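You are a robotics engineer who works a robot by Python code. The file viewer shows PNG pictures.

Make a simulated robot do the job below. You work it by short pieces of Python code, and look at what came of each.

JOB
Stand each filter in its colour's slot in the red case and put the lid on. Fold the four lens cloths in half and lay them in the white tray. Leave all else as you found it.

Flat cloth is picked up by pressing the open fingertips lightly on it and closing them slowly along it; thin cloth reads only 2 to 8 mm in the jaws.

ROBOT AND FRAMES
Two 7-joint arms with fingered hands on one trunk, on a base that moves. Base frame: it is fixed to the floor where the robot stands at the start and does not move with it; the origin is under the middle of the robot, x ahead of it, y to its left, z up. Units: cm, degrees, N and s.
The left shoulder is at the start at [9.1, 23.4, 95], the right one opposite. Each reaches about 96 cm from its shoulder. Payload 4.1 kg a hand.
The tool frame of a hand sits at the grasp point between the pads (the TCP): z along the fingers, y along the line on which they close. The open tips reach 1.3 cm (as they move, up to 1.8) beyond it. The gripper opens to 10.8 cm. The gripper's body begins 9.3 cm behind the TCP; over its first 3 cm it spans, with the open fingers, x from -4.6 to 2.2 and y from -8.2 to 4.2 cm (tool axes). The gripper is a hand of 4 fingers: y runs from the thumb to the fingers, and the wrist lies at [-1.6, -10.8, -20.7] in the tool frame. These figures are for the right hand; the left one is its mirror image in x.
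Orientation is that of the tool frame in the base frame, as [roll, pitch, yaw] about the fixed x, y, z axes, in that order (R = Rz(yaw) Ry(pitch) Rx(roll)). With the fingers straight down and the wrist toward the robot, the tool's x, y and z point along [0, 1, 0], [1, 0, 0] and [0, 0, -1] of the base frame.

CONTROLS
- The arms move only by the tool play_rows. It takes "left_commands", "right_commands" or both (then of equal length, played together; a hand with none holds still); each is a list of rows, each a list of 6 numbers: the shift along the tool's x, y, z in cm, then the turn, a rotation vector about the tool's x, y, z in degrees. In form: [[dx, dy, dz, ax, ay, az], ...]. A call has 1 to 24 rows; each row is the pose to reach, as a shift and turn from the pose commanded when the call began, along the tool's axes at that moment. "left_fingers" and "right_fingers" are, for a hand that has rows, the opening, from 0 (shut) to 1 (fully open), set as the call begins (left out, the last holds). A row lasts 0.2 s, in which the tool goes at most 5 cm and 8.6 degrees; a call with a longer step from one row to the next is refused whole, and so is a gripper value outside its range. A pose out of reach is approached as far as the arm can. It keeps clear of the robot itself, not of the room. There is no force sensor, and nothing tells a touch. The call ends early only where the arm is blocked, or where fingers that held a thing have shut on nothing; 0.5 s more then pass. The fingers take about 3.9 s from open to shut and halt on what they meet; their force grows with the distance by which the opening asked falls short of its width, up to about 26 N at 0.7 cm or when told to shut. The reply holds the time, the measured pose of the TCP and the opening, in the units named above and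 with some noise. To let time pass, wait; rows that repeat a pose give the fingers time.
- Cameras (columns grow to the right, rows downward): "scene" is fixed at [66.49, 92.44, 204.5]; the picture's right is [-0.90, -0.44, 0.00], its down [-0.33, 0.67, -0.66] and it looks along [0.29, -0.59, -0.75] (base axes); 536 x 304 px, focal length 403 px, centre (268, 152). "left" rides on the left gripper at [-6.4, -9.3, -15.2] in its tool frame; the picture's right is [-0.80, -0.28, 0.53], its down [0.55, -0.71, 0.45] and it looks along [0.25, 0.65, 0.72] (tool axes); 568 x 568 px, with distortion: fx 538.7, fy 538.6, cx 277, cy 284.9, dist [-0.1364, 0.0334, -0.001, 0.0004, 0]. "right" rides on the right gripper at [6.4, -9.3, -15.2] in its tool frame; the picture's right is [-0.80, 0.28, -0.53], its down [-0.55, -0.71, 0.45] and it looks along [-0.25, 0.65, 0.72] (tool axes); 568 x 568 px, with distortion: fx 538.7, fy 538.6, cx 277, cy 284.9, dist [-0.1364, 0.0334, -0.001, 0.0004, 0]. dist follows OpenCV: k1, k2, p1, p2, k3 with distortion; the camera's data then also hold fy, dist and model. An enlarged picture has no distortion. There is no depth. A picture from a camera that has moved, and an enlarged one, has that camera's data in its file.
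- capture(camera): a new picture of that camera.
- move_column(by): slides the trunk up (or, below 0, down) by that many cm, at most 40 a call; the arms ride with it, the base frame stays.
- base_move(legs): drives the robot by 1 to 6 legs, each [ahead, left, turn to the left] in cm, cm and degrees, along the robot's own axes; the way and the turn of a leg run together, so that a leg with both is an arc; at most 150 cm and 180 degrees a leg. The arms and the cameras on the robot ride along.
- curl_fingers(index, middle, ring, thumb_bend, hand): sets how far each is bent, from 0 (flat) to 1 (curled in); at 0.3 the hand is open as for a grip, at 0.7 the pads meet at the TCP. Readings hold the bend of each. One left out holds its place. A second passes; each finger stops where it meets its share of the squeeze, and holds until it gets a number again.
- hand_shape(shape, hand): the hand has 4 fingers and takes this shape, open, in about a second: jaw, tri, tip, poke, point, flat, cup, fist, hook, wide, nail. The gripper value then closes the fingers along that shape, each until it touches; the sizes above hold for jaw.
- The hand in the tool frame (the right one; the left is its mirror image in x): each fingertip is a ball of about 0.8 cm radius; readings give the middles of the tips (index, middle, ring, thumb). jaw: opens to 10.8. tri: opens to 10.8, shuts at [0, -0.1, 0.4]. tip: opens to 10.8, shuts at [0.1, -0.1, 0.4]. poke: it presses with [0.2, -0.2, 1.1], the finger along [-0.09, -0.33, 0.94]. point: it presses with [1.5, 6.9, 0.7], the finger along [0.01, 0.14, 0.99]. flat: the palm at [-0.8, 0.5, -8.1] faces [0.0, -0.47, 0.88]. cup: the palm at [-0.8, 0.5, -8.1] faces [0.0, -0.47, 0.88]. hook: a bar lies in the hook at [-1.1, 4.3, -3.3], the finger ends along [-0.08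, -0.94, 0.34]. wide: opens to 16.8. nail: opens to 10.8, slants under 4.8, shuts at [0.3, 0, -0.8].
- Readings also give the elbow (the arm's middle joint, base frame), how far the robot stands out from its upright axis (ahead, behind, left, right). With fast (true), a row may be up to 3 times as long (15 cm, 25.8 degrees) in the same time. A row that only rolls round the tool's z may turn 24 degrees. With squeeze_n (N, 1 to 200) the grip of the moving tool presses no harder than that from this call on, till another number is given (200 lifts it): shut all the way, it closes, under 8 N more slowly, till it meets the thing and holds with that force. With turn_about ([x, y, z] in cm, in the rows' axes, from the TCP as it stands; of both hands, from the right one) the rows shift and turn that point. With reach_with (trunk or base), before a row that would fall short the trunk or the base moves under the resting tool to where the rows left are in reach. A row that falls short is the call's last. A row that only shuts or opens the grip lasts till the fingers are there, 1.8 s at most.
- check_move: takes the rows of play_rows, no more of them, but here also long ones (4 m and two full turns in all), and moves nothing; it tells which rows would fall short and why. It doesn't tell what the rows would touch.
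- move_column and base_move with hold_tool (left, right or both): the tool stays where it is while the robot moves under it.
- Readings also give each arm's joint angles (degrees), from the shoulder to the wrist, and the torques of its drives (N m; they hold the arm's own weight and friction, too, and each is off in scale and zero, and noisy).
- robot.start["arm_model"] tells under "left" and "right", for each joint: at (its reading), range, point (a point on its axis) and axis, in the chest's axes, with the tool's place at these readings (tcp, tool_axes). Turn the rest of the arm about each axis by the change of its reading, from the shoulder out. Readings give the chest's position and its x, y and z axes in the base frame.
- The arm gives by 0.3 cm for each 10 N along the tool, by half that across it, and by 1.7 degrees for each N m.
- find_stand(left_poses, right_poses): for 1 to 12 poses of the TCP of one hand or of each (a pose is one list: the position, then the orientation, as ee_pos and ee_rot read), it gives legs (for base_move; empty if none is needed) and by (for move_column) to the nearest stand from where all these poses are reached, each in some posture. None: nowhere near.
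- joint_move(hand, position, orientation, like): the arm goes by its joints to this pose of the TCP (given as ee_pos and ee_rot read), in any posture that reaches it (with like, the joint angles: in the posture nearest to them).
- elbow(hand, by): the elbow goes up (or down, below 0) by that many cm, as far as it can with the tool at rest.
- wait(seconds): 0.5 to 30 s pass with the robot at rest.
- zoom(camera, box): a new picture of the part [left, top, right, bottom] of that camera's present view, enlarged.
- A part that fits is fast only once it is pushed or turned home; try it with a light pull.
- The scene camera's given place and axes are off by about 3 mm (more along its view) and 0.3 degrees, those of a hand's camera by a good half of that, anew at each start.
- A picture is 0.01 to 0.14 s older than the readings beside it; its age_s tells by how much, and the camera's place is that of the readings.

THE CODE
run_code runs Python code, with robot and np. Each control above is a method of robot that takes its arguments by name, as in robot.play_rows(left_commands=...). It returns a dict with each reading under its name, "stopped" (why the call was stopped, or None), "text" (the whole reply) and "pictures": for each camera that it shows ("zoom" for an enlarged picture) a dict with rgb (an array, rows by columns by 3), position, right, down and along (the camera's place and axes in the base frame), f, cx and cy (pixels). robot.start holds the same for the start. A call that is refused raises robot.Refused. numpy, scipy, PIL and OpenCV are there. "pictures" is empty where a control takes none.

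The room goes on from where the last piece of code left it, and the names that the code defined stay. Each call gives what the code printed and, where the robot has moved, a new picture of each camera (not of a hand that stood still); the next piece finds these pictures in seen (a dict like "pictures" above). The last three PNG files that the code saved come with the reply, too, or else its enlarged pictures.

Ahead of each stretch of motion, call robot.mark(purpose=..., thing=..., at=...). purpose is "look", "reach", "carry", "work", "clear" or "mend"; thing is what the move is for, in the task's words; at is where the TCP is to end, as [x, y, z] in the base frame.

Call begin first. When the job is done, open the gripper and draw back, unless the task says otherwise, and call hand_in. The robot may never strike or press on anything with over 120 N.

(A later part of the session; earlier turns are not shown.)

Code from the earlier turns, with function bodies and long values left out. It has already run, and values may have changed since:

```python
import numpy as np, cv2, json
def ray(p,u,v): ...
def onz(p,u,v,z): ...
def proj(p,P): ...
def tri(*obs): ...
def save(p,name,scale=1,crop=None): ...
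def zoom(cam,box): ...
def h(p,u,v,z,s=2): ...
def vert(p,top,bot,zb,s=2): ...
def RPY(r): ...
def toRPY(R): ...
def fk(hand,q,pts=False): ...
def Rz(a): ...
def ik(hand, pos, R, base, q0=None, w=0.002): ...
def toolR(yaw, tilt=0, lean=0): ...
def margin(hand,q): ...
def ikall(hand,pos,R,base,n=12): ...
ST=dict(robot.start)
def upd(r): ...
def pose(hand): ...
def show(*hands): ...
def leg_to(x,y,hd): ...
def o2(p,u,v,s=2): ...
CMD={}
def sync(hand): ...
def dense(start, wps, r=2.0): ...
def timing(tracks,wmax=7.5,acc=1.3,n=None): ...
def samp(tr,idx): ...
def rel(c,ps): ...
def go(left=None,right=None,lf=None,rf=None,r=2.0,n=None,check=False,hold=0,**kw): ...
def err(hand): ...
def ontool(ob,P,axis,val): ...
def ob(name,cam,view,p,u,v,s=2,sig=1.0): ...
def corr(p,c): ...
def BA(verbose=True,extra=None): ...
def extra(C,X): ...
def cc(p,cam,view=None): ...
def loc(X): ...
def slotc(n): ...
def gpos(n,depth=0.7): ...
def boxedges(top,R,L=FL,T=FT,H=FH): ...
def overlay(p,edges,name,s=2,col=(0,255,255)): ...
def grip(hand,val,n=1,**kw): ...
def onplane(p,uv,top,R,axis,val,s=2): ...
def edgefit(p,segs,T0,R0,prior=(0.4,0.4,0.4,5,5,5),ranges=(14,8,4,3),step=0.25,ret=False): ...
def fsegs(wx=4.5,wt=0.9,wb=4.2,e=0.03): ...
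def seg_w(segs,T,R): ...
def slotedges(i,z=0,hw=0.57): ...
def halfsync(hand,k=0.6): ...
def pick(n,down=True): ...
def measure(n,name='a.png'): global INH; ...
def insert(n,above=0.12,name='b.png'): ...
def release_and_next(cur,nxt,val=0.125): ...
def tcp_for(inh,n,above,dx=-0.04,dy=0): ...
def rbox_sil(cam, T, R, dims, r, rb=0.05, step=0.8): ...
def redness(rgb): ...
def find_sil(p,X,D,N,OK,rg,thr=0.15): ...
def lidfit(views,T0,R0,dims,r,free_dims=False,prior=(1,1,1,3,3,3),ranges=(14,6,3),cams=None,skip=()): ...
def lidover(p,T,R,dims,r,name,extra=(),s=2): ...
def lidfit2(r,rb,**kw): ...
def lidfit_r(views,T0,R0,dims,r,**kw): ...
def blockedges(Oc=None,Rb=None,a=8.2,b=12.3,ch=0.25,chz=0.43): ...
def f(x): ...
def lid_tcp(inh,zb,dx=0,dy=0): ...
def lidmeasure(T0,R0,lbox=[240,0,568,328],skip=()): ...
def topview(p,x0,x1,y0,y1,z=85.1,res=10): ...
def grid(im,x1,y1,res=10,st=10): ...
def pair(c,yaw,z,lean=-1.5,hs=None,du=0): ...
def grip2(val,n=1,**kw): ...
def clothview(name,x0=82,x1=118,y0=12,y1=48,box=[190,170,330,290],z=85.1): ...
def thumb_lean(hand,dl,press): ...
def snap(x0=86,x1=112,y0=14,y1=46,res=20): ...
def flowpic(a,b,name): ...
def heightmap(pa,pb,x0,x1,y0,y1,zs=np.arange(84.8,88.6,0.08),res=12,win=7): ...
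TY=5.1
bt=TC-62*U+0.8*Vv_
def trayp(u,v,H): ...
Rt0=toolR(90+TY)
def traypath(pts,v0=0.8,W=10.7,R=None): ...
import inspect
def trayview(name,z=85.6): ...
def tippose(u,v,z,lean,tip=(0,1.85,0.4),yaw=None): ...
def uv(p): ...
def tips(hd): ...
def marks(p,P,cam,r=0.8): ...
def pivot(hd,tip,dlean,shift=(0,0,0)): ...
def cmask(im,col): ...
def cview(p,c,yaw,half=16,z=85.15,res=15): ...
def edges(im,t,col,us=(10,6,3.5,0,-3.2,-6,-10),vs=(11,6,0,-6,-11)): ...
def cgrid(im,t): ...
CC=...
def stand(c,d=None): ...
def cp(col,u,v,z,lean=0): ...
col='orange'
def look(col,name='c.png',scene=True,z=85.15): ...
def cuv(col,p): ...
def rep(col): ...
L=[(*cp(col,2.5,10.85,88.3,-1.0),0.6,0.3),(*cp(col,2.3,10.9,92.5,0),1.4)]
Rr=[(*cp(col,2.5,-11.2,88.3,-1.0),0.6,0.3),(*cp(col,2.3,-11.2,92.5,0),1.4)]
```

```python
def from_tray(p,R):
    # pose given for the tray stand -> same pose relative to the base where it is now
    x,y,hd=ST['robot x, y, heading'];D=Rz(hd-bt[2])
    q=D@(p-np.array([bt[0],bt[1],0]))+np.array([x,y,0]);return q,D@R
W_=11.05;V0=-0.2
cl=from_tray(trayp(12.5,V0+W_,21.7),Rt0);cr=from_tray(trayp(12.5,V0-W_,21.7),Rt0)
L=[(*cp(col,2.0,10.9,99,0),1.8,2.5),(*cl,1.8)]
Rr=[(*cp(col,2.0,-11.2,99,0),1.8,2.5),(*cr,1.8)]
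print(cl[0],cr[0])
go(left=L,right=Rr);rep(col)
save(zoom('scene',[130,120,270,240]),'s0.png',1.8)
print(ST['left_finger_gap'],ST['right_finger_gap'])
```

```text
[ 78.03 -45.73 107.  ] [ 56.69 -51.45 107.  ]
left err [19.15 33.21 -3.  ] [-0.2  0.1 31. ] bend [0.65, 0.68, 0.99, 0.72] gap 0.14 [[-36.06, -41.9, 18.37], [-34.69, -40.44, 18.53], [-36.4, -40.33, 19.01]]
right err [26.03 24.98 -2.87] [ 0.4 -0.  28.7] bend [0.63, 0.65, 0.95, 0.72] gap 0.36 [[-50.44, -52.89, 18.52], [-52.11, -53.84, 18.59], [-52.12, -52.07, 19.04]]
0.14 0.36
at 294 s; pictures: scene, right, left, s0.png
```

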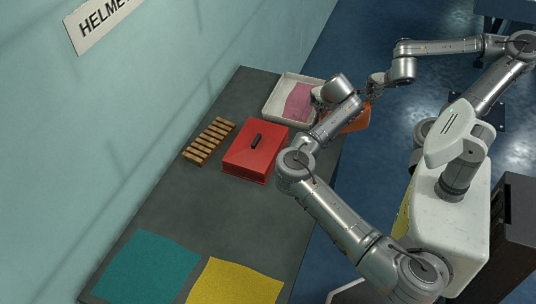

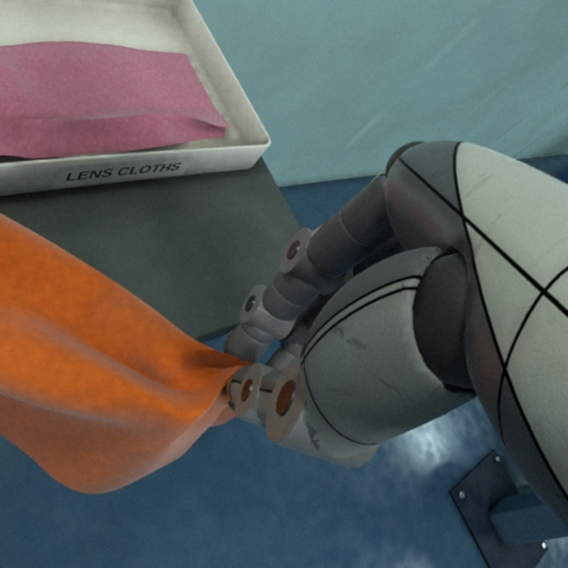

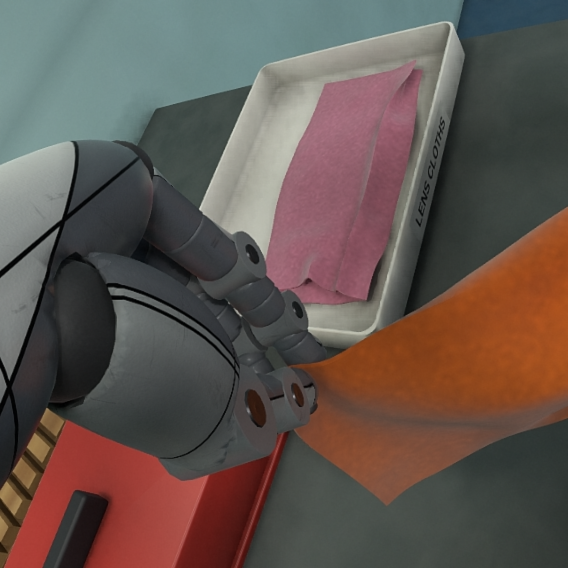

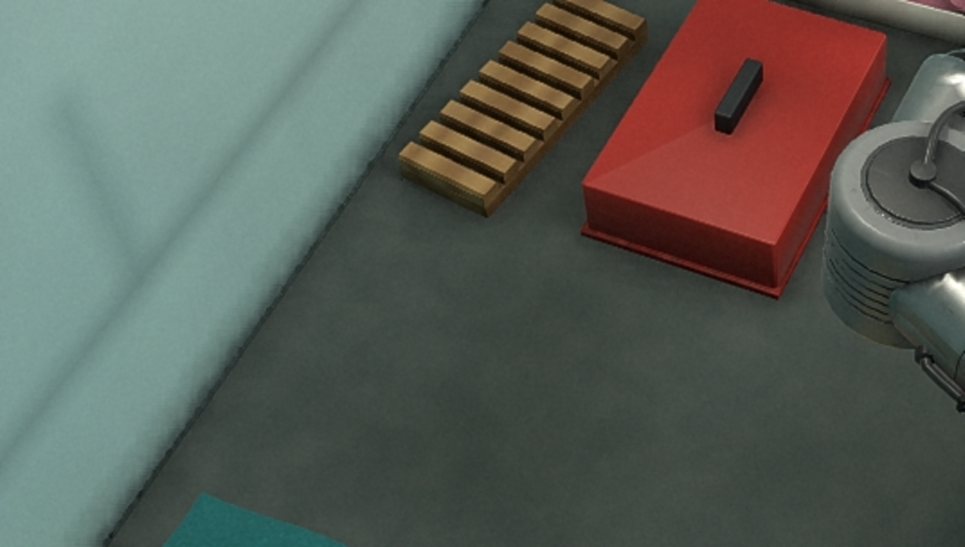

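```python
print('bt',bt);sync('left');sync('right');show('left','right');print(ST['stands out'])
s=cc(zoom('scene',[165,55,335,195]),'scene')
save(grid(topview(s,85,150,-55,25,z=85.2,res=9),150,25,9,10),'t.png')
save(s,'s.png',2)
save(zoom('scene',[260,20,480,200]),'s2.png',1.8)
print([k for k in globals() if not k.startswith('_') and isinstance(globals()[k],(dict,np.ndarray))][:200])
```

```text
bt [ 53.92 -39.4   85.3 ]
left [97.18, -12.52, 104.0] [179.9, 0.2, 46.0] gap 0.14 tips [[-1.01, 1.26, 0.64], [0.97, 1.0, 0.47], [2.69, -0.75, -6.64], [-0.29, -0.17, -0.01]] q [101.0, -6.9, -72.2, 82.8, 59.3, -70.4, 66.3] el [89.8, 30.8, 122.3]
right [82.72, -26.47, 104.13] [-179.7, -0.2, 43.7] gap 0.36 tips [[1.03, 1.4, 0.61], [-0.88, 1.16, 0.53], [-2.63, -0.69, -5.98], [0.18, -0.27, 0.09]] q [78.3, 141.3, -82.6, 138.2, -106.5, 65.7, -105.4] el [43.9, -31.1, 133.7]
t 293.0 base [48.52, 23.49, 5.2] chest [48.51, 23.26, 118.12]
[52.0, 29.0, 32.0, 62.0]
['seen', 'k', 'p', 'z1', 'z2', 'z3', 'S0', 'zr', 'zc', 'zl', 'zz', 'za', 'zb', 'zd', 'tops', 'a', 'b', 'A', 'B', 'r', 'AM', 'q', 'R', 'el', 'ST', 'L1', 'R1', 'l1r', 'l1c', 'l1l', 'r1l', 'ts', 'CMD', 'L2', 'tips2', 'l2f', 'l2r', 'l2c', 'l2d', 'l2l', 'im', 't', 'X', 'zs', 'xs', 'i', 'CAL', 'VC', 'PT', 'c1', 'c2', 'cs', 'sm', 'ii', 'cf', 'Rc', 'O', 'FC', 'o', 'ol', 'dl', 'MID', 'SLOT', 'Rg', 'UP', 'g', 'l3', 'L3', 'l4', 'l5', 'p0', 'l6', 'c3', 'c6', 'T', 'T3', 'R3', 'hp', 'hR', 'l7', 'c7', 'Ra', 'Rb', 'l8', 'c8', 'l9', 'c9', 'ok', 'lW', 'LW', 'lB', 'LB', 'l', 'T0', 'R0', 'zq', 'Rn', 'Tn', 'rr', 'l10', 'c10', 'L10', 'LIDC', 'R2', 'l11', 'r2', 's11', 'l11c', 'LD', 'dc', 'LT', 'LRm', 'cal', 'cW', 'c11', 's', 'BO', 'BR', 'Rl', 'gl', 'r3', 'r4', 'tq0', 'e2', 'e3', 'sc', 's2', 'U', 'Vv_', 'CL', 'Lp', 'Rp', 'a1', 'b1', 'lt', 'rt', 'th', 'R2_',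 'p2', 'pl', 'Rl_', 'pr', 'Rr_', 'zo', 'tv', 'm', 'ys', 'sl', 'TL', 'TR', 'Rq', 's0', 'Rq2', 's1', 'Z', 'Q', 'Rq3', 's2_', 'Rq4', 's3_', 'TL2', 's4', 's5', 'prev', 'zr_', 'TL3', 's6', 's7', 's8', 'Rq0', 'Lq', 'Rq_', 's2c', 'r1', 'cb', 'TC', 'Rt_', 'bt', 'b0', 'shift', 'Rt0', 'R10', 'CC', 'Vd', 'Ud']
at 294 s; pictures: t.png, s.png, s2.png
```

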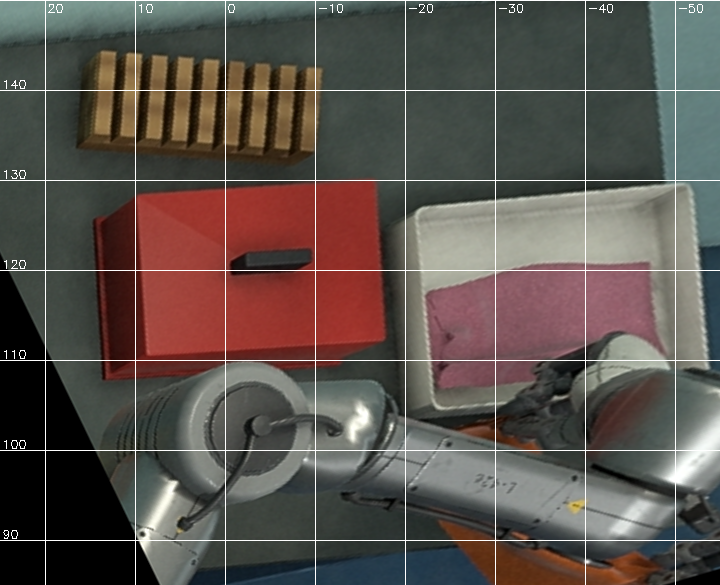

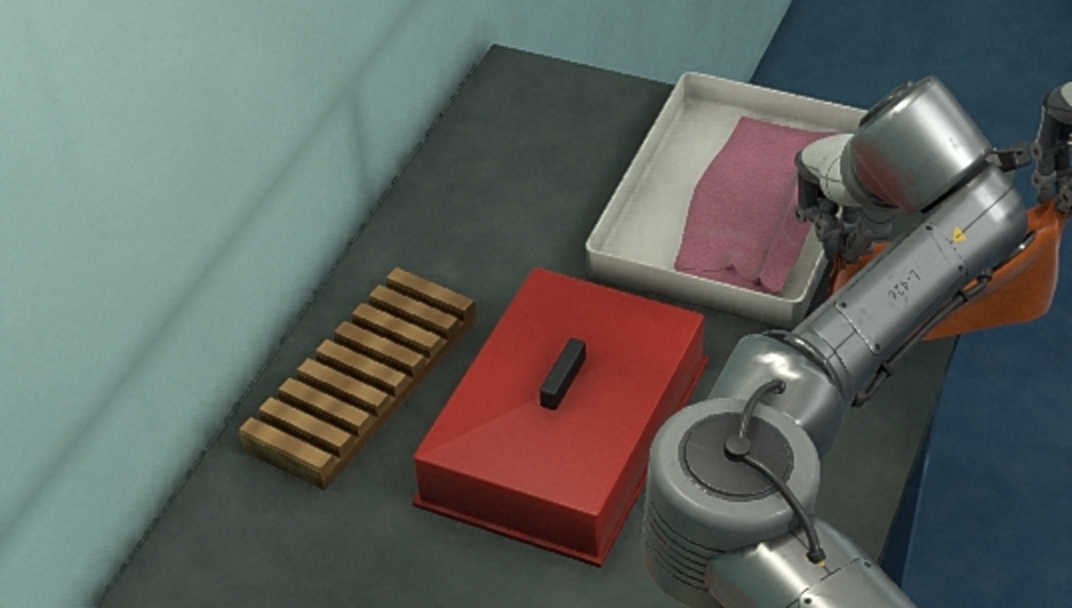

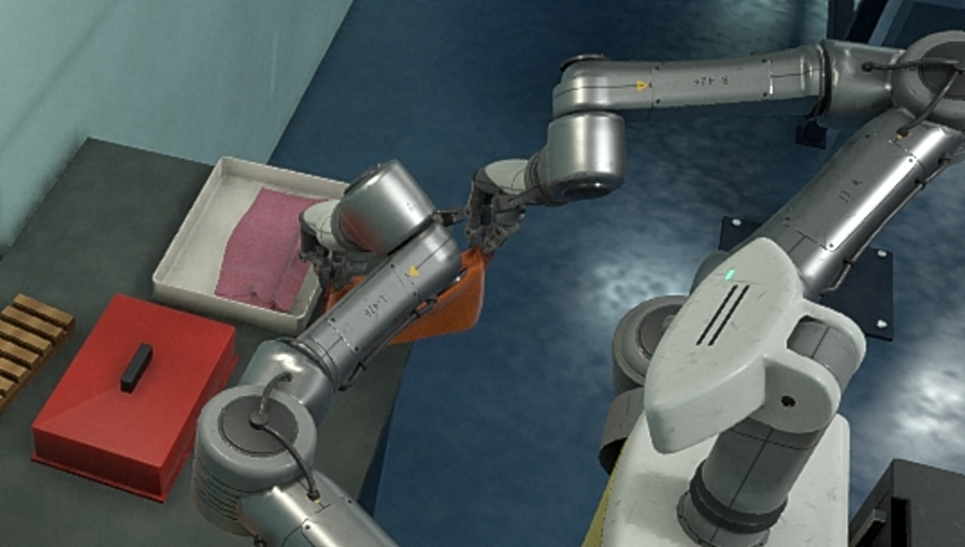

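```python
BT=(53.92,-39.4,5.6)
def from_tray(p,R):
    x,y,hd=ST['robot x, y, heading'];D=Rz(hd-BT[2])
    q=D@(p-np.array([BT[0],BT[1],0]))+np.array([x,y,0]);return q,D@R
def go(left=None,right=None,lf=None,rf=None,r=2.0,n=None,check=False,hold=0,maxd=40,**kw):
    W={k:v for k,v in (('left',left),('right',right)) if v is not None}
    for k,v in W.items():
        d=max(np.linalg.norm(w[0]-CMD[k][0]) for w in v)
        assert check or d<=maxd,('target too far',k,d)
    tr={k:dense(CMD[k],v,r) for k,v in W.items()}
    idx=timing(list(tr.values()),n=n);ps={k:samp(t,idx) for k,t in tr.items()}
    for k in ps: ps[k]+= [ps[k][-1]]*hold
    N=len(idx)+hold
    if check:
        if len(ps)==2: 
            sep=[np.linalg.norm(a[0]-b[0]) for a,b in zip(ps['left'],ps['right'])];print('separation',round(min(sep),2),round(max(sep),2))
        sel=np.unique(np.linspace(0,N-1,min(N,24)).round().astype(int))
        rr=robot.check_move(**{k+'_commands':rel(CMD[k],[ps[k][i] for i in sel]) for k in ps});print(N,'rows;',rr['text']);return rr
    nch=int(np.ceil(N/24));cuts=np.linspace(0,N,nch+1).round().astype(int)
    for a,b in zip(cuts[:-1],cuts[1:]):
        args={k+'_commands':rel(CMD[k],ps[k][a:b]) for k in ps}
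        if a==0:
            if lf is not None: args['left_fingers']=float(lf)
            if rf is not None: args['right_fingers']=float(rf)
        rr=upd(robot.play_rows(**args,**kw))
        for k in ps: CMD[k]=ps[k][b-1]
        if rr.get('stopped') or any(np.linalg.norm(err(k)[0])>1.5 for k in ps):
            print('HALT',rr['text'])
            for k in ps: sync(k)
            return rr
    return rr
cl=from_tray(trayp(12.5,V0+W_,21.7),Rt0);cr=from_tray(trayp(12.5,V0-W_,21.7),Rt0)
print(cl[0],cr[0])
def pairpose(c,yaw,hs):
    d=Rz(yaw)@np.array([0,hs,0]);R=toolR(90+yaw);return (np.array(c)+d,R),(np.array(c)-d,R)
c0=(CMD['left'][0]+CMD['right'][0])/2;c1=(cl[0]+cr[0])/2;y1=TY+ST['robot x, y, heading'][2]-BT[2]
L=[];Rr=[]
for f,dz in((0.2,0.7),(0.4,1),(0.6,1),(0.8,1),(1,1)):
    c=c0+f*(c1-c0);c[2]=c0[2]+dz*(c1[2]-c0[2]);a,b=pairpose(c,-45.5+f*(y1+45.5),10.05+f*(W_-10.05));L.append((*a,3.0,3.0));Rr.append((*b,3.0,3.0))
rr=go(left=L,right=Rr,check=True)
```

```text
[121.9   40.15 107.  ] [123.71  18.12 107.  ]
separation 20.1 22.1
23 rows; every row is in reach
left fingertips at the last pose, as now bent (base frame): [[123.4, 39.2, 106.7], [123.0, 41.1, 106.8], [121.0, 42.7, 113.9], [122.0, 39.9, 107.3]]
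right fingertips at the last pose, as now bent (base frame): [[125.2, 19.1, 106.3], [125.1, 17.2, 106.3], [123.4, 15.3, 112.9], [123.6, 18.2, 106.8]]
at 294 s; pictures: scene
```

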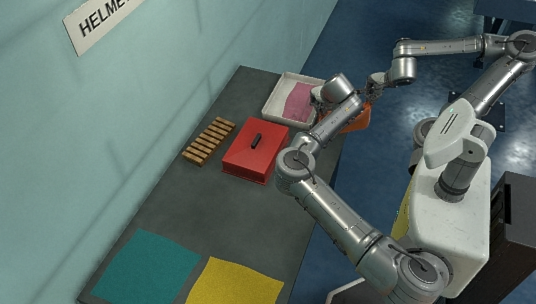

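```python
robot.mark(purpose='mend',thing='orange lens cloth',at=[float(x) for x in cr[0]])
go(left=L,right=Rr,maxd=70);show('left','right');print(err('left'),err('right'))
save(zoom('scene',[120,110,270,230]),'s0.png',1.8)
```

```text
left [122.04, 40.2, 107.23] [179.7, -0.5, 94.5] gap 0.14 tips [[-1.01, 1.26, 0.64], [0.97, 1.0, 0.47], [2.69, -0.75, -6.64], [-0.33, -0.11, 0.04]] q [90.1, 48.1, -77.4, 99.0, 62.2, -74.3, 74.2] el [88.1, 66.8, 126.0]
right [123.88, 18.04, 106.9] [-180.0, 0.3, 94.5] gap 0.36 tips [[0.86, 1.37, 0.61], [-0.88, 1.16, 0.53], [-2.63, -0.69, -5.98], [0.18, -0.27, 0.09]] q [90.9, 49.7, -71.6, 78.2, -109.9, 71.9, -128.4] el [94.7, -12.4, 127.1]
t 299.5 base [48.52, 23.49, 5.2] chest [48.84, 23.64, 118.17]
(array([0.14, 0.05, 0.23]), array([ 0.52, -0.26, -0.2 ])) (array([ 0.17, -0.08, -0.1 ]), array([-0.3 , -0.02, -0.2 ]))
at 300 s; pictures: scene, right, left, s0.png
```

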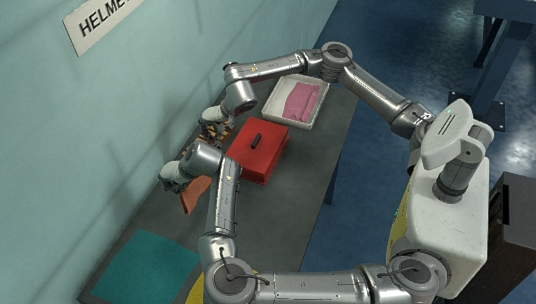

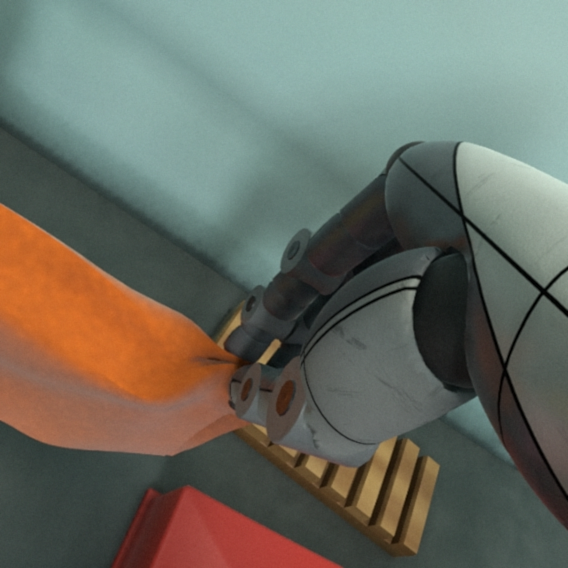

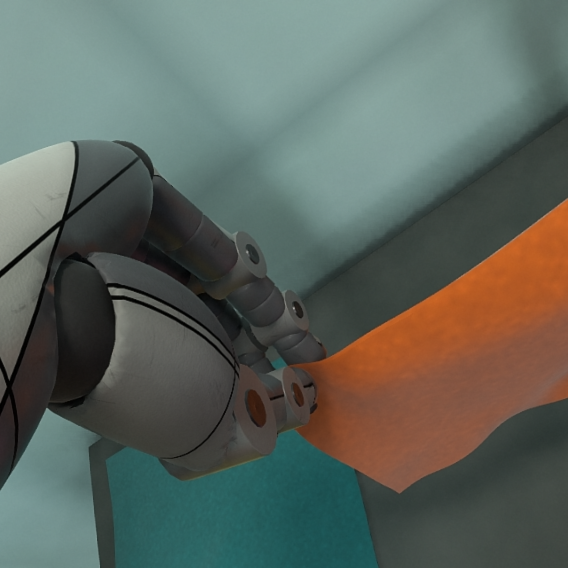

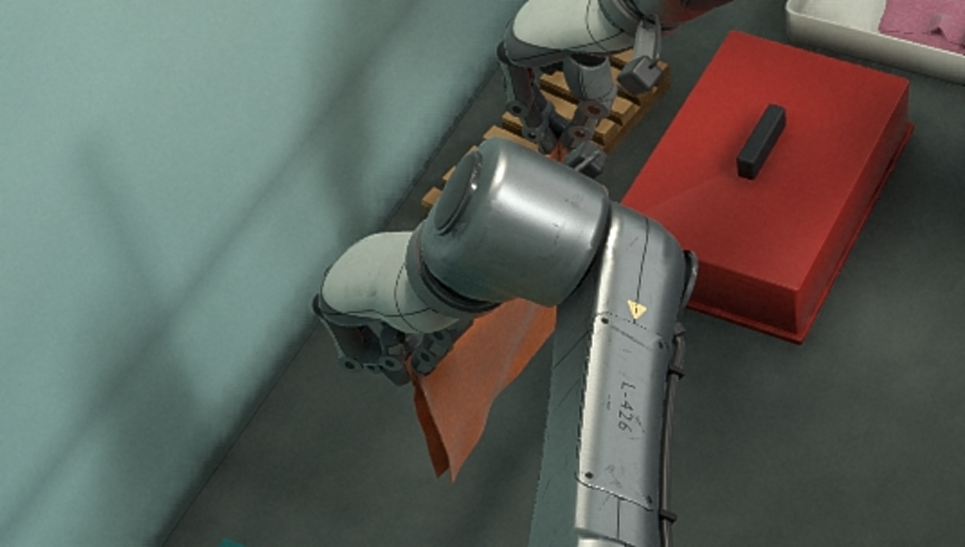

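```python
robot.mark(purpose='carry',thing='orange lens cloth',at=[float(x) for x in trayp(-4,V0-W_,2.8)])
r=upd(robot.base_move(legs=[leg_to(*BT)]));print(r['stopped'])
sync('left');sync('right');show('left','right');print(uv(CMD['left'][0]),uv(CMD['right'][0]))
save(zoom('scene',[230,30,340,130]),'s0.png',2)
```

```text
None
left [127.34, -21.09, 107.23] [179.8, -0.2, 95.1] gap 0.14 tips [[-1.01, 1.26, 0.64], [0.97, 1.0, 0.47], [2.69, -0.75, -6.64], [-0.33, -0.11, 0.04]] q [90.0, 48.2, -77.3, 99.0, 62.3, -74.2, 74.2] el [93.1, 5.1, 126.0]
right [129.39, -43.15, 106.92] [-180.0, 0.3, 95.1] gap 0.36 tips [[0.86, 1.37, 0.61], [-0.88, 1.16, 0.53], [-2.63, -0.69, -5.98], [0.18, -0.27, 0.09]] q [90.9, 49.6, -71.6, 78.2, -109.9, 71.9, -128.3] el [100.6, -74.0, 127.1]
t 303.8 base [53.43, -38.69, 5.7] chest [54.31, -38.36, 118.17]
[12.75 11.97 21.93] [ 12.84 -10.18  21.62]
at 305 s; pictures: scene, right, left, s0.png
```

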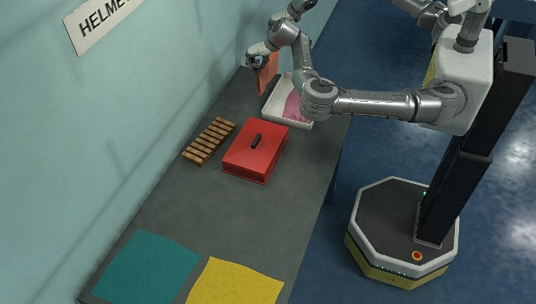

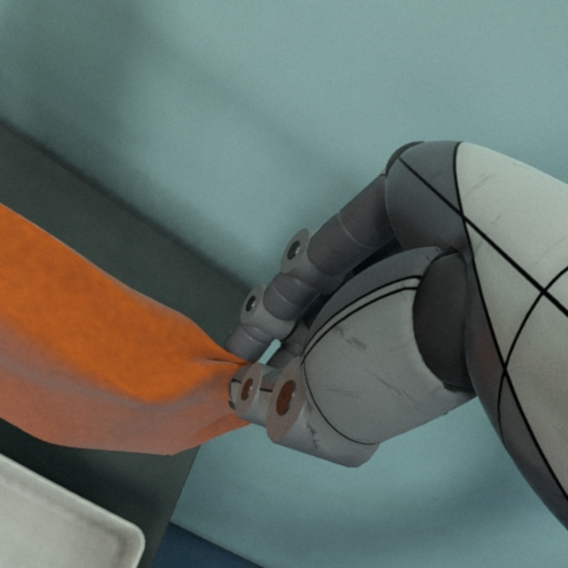

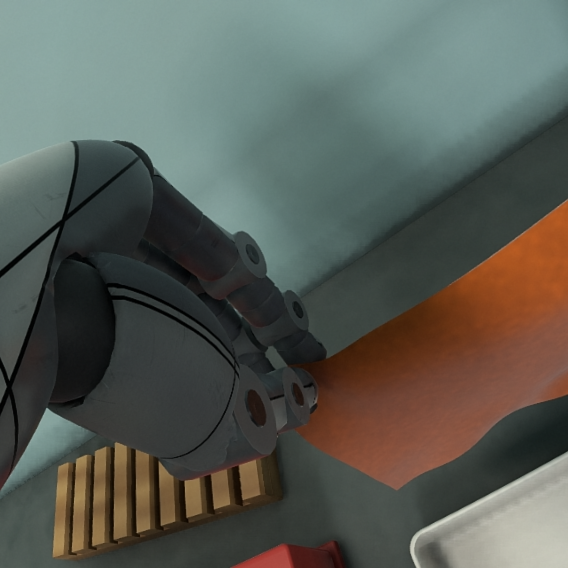

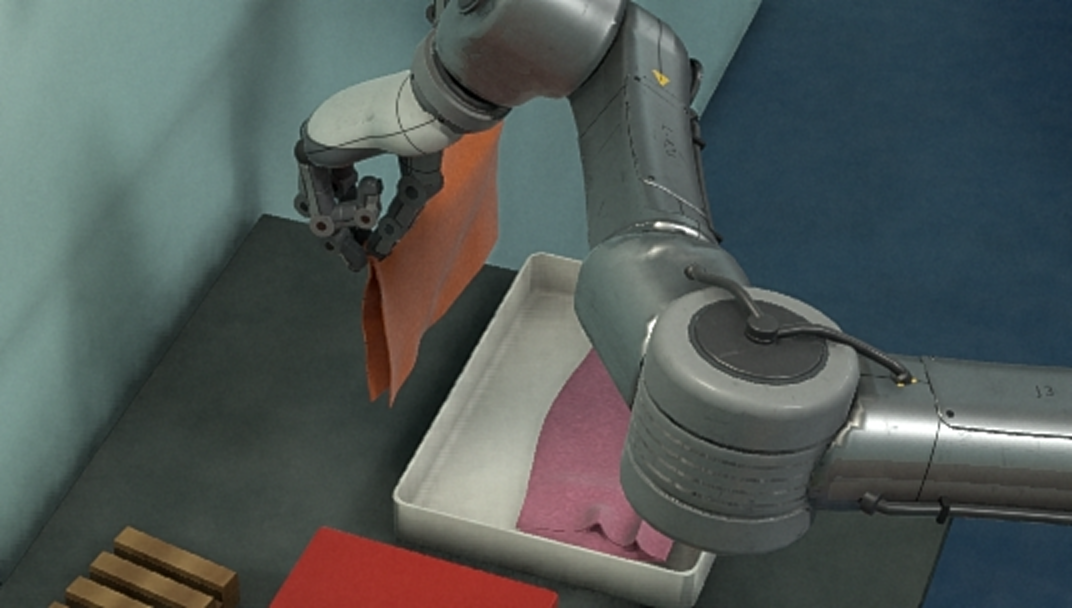

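```python
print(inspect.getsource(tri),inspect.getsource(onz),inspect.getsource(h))
sz=cc(zoom('scene',[230,30,340,130]),'scene');pl=cc(robot.capture(camera='left')['pictures']['left'],'left');pr=cc(robot.capture(camera='right')['pictures']['right'],'right')
from scipy.optimize import least_squares
def tri2(obs,x0):
    s=least_squares(lambda X:np.concatenate([proj(p,X[None])[0]-np.array(q) for p,q in obs]),np.array(x0,float));return s.x,np.abs(s.fun).max()
X,e=tri2([(sz,(391/2,407/2)),(pl,(398,489))],[127,-21,95]);print(uv(X),e)
# bottom edge seen by the right camera, assumed at the same height
for p,q in((pr,(165,455)),(pr,(55,443)),(pr,(0,420)),(pr,(250,423)),(pl,(470,447)),(pl,(510,415)),(pl,(567,397))):
    s=least_squares(lambda X:proj(p,np.r_[X,96.2][None])[0]-np.array(q),[127,-30]);print(q,uv(np.r_[s.x,96.2]))
```

```text
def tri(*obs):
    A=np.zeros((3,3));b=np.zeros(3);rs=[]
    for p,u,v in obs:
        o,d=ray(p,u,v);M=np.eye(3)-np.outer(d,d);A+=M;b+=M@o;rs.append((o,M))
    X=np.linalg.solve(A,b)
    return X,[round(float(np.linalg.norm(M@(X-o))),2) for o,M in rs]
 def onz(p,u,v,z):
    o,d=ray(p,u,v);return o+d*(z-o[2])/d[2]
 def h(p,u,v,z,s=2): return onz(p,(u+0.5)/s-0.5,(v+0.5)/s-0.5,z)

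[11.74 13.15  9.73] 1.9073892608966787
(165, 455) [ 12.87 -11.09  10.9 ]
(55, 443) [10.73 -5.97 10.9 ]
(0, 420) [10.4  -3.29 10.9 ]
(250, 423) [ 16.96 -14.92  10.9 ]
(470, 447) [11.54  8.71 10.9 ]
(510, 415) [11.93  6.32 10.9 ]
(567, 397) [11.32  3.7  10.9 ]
at 305 s; pictures: 477_zoom.png
```

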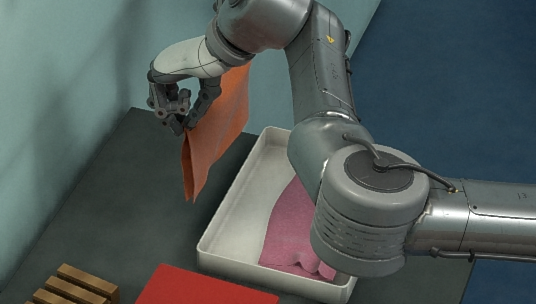

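```python
a,b=traypath([(14.6,16.5,1.8,1.5),(14.2,12.7,1.3,1.5),(8.0,11.5,1.3,2.0),(3.0,9.3,1.2)],v0=V0,W=W_)
go(left=a,right=b,check=True)
go(left=a,right=b);show('left','right')
save(zoom('scene',[245,55,335,130]),'s0.png',2)
```

```text
separation 22.1 22.15
17 rows; every row is in reach
left fingertips at the last pose, as now bent (base frame): [[119.1, -24.1, 94.0], [118.7, -22.3, 94.1], [116.7, -20.6, 101.2], [117.7, -23.6, 94.6]]
right fingertips at the last pose, as now bent (base frame): [[121.0, -44.2, 93.9], [121.0, -46.1, 93.9], [119.2, -48.0, 100.5], [119.4, -45.1, 94.4]]
left [117.76, -23.27, 94.64] [-179.8, -0.1, 95.1] gap 0.14 tips [[-1.01, 1.26, 0.64], [0.97, 1.0, 0.47], [2.69, -0.75, -6.64], [-0.33, -0.11, 0.04]] q [77.9, 49.6, -82.6, 117.9, 45.2, -77.0, 92.0] el [91.6, 8.1, 118.7]
right [119.71, -45.19, 94.51] [-179.9, -0.2, 95.0] gap 0.36 tips [[0.86, 1.37, 0.61], [-0.88, 1.16, 0.53], [-2.63, -0.69, -5.98], [0.18, -0.27, 0.09]] q [81.3, 55.2, -76.0, 102.2, -122.5, 70.0, -107.8] el [98.9, -79.0, 122.3]
t 309.1 base [53.43, -38.67, 5.7] chest [54.26, -38.47, 118.18]
at 309 s; pictures: scene, right, left, s0.png
```

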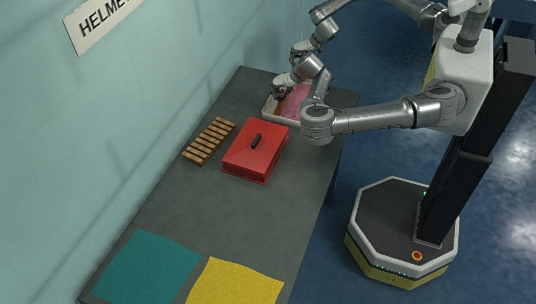

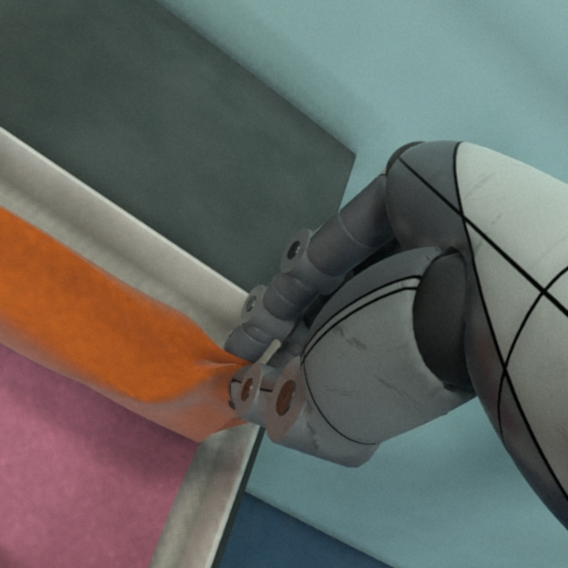

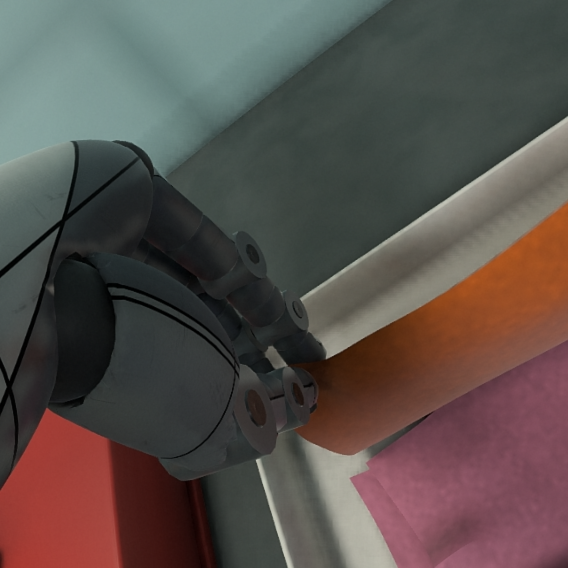

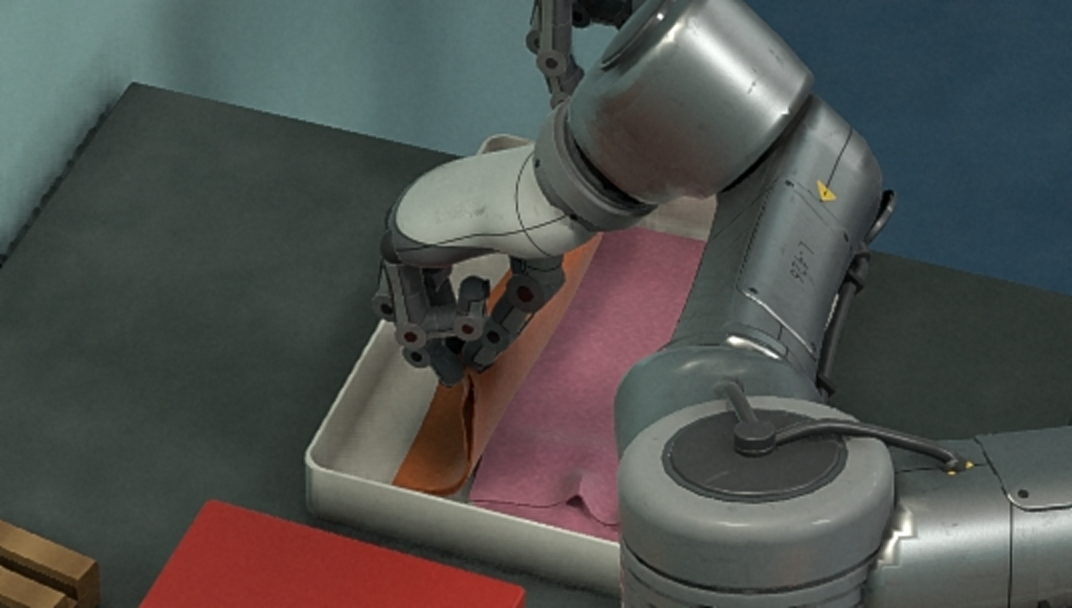

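```python
a,b=traypath([(-0.4,6.3,1.2,1.5,3),(-3.9,3.1,1.1,0.5,10)],v0=V0,W=W_)
go(left=a,right=b);print(err('left'),err('right'))
trayview('t.png',z=85.8)
save(zoom('scene',[255,70,325,130]),'s0.png',2)
```

```text
(array([ 0.02, -0.14,  0.01]), array([-0.09, -0.11,  0.  ])) (array([-0.06, -0.11, -0.07]), array([ 0.13, -0.29, -0.2 ]))
at 311 s; pictures: scene, right, left, t.png, s0.png
```

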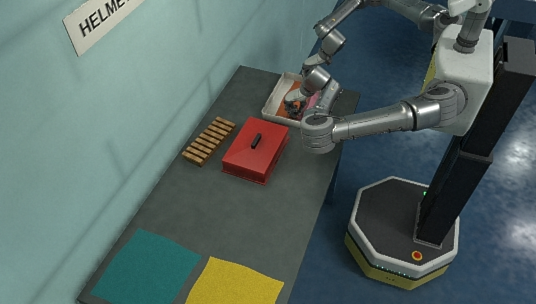

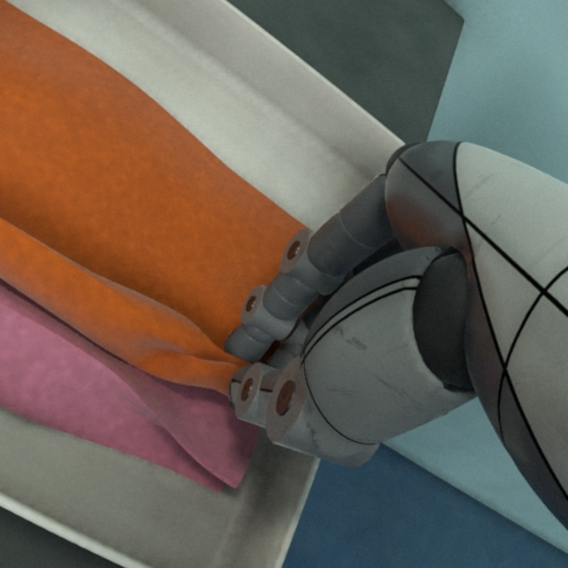

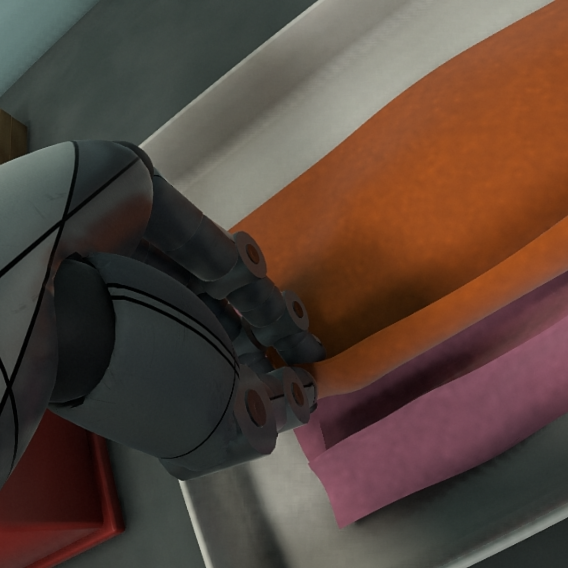

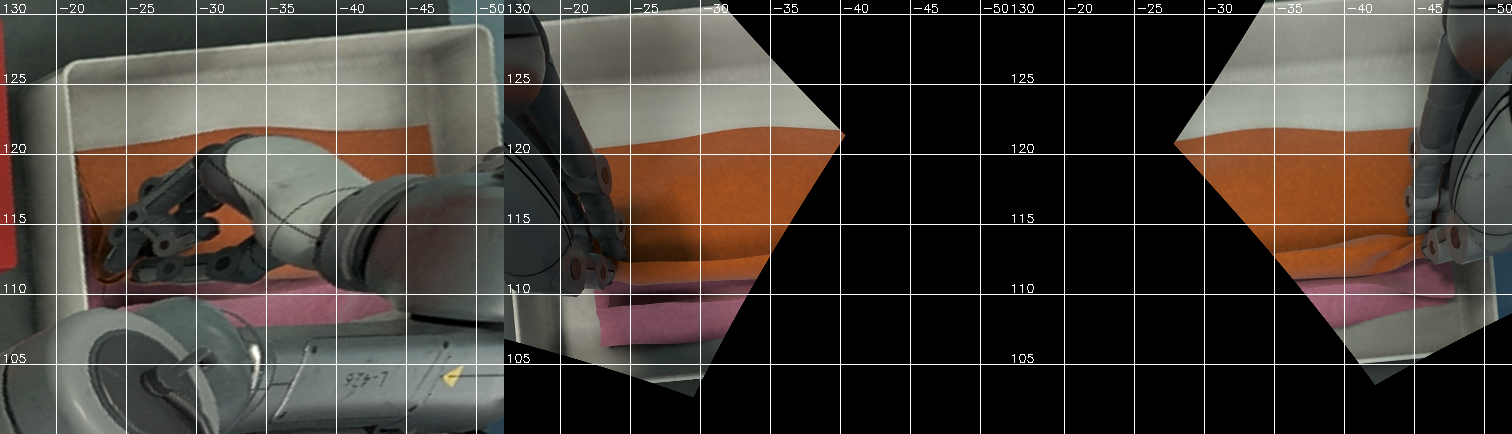

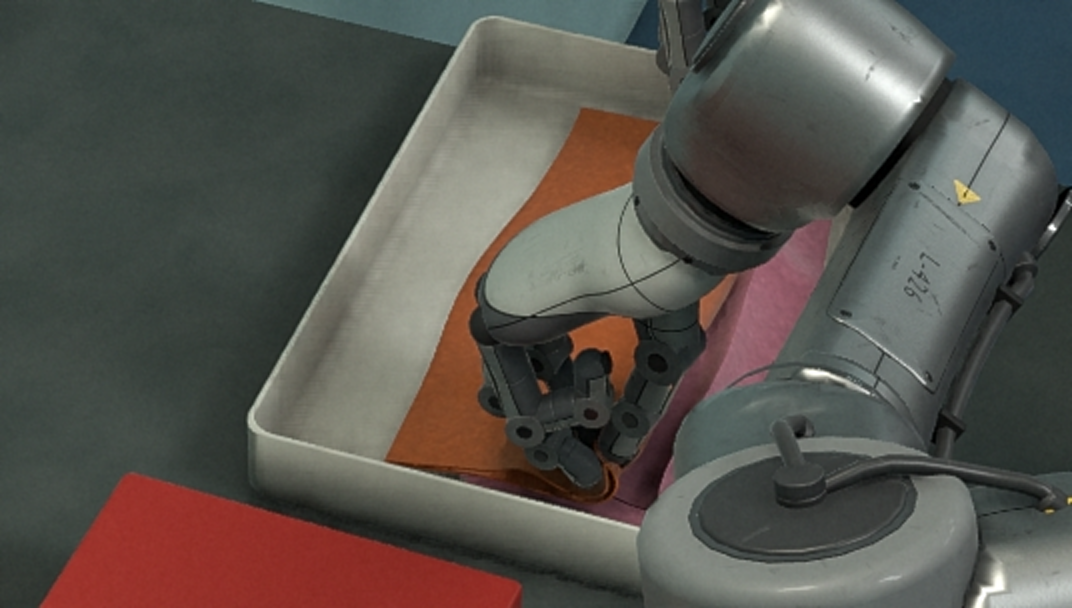

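```python
robot.mark(purpose='clear',thing='orange lens cloth',at=[float(x) for x in trayp(-3,V0-W_,13)])
for hd in('left','right'): upd(robot.curl_fingers(thumb_bend=0.34,hand=hd))
for hd in('left','right'): print([uv(t).tolist() for t in tips(hd)[[0,1,3]]],ST[hd+'_bend'],err(hd))
trayview('t.png',z=85.8)
save(zoom('scene',[255,70,325,130]),'s0.png',2)
```

```text
[[-3.19, 9.84, 2.61], [-3.15, 11.76, 2.65], [-9.37, 11.4, 3.83]] [0.7, 0.7, 0.99, 0.34] (array([ 0.03, -0.12,  0.02]), array([-0.,  0., -0.]))
[[-3.18, -10.58, 2.57], [-3.17, -12.25, 2.44], [-9.43, -11.95, 3.67]] [0.7, 0.69, 0.95, 0.38] (array([-0.03, -0.11, -0.04]), array([ 0.13, -0.29, -0.2 ]))
at 313 s; pictures: scene, right, left, t.png, s0.png
```

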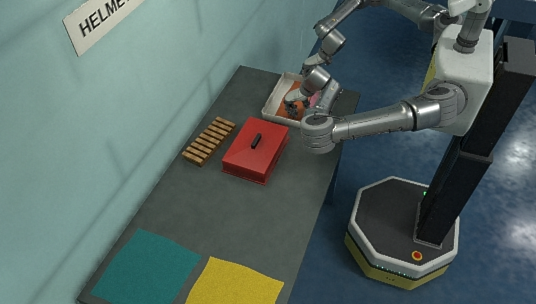

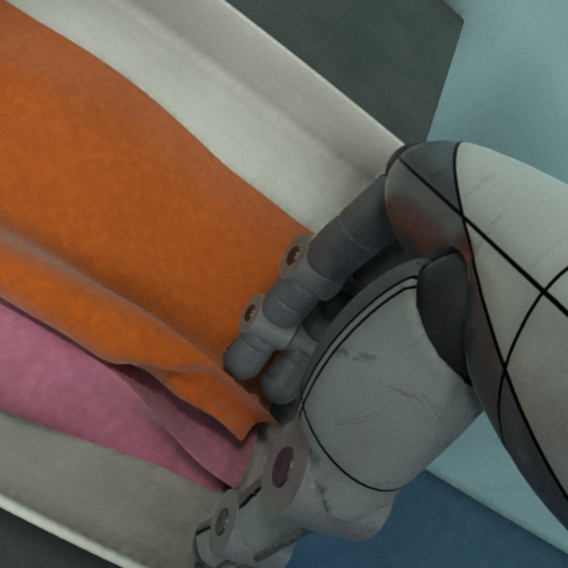

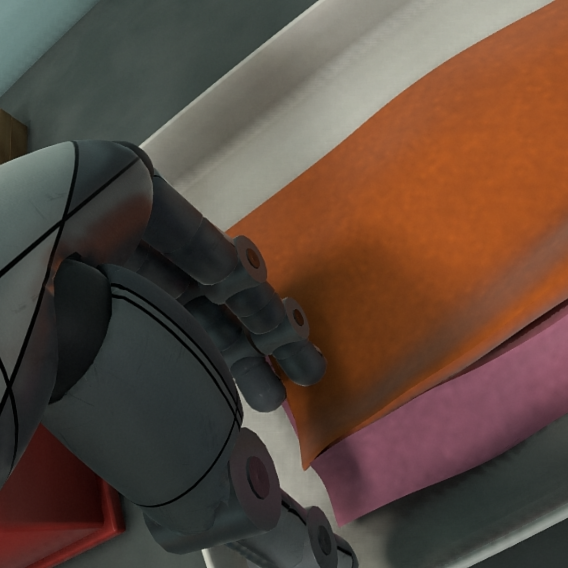

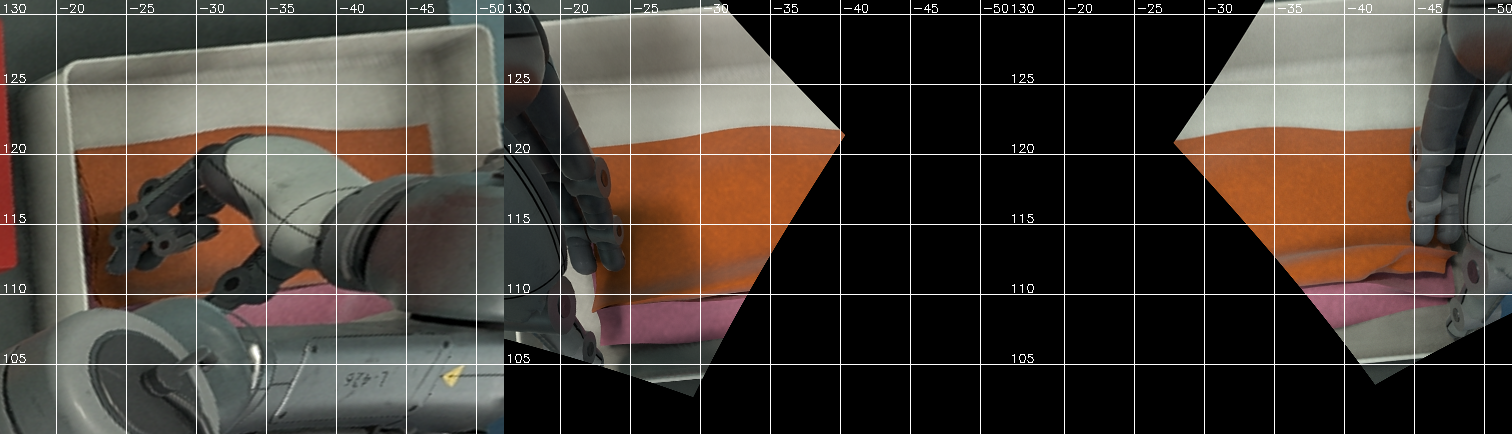

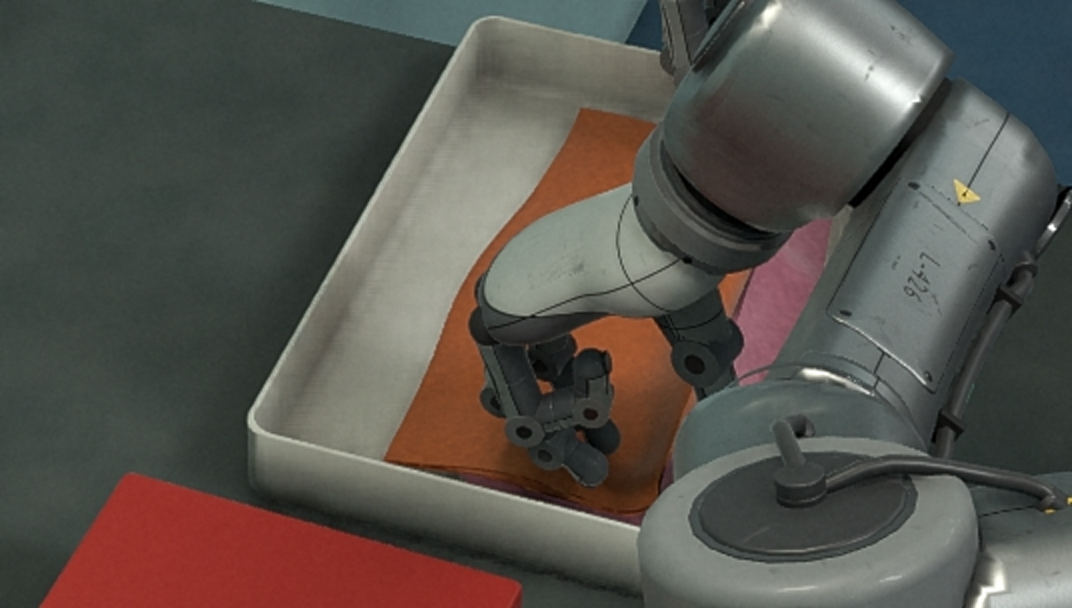

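```python
tp=(0,0.8,0.42)
L=[(*tippose(-3.6,V0+W_,88.6,13,tp),0.6,0.3),(*tippose(-4.2,V0+W_,91,15,tp),1.3,1.0),(trayp(-3,V0+W_,13),toolR(90+TY,0,5),2.2)]
Rr=[(*tippose(-5.3,V0-W_,87.95,20,tp),0.6,0.3),(*tippose(-5.7,V0-W_,91,18,tp),1.3,1.0),(trayp(-3,V0-W_,13),toolR(90+TY,0,5),2.2)]
go(left=L,right=Rr);show('left','right')
trayview('t.png',z=85.8)
pics={k:v for k,v in list(globals().items()) if isinstance(v,dict) and 'rgb' in v and 'along' in v}
for k,v in robot.start['pictures'].items(): pics['start_'+k]=v
G=np.array([[x,y,z] for x in(40,60,80,95) for y in(80,95,110) for z in(0,50,100)],float)
for k,p in pics.items():
    Xc=G-np.array(p['position']);zc_=Xc@np.array(p['along']);u_=p['f']*(Xc@np.array(p['right']))/zc_+p['cx'];v_=p['f']*(Xc@np.array(p['down']))/zc_+p['cy']
    ok_=(zc_>0)&(u_>0)&(u_<p['rgb'].shape[1])&(v_>0)&(v_<p['rgb'].shape[0])
    if ok_.any(): print(k,ok_.sum(),np.round(p['position']),np.round(p['along'],2))
print(len(pics))
```

```text
left [111.77, -23.79, 98.37] [-174.9, 0.0, 95.2] gap 5.11 tips [[-0.89, 0.77, 0.38], [1.03, 0.8, 0.34], [2.69, -0.75, -6.64], [0.67, -5.53, 0.25]] q [81.5, 53.2, -79.4, 127.7, 55.3, -82.9, 94.8] el [90.7, 9.3, 121.79]
right [113.69, -45.76, 98.26] [-174.7, -0.1, 95.1] gap 5.11 tips [[0.78, 0.82, 0.36], [-0.89, 0.86, 0.48], [-2.63, -0.69, -5.98], [-0.62, -5.53, 0.19]] q [84.2, 58.9, -73.9, 110.0, -114.0, 76.4, -106.4] el [97.8, -80.4, 124.8]
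t 316.2 base [53.43, -38.67, 5.7] chest [54.23, -38.46, 118.14]
start_left 7 [ 52.  23. 118.] [ 0.65  0.25 -0.72]
80
at 316 s; pictures: scene, right, left, t.png
```

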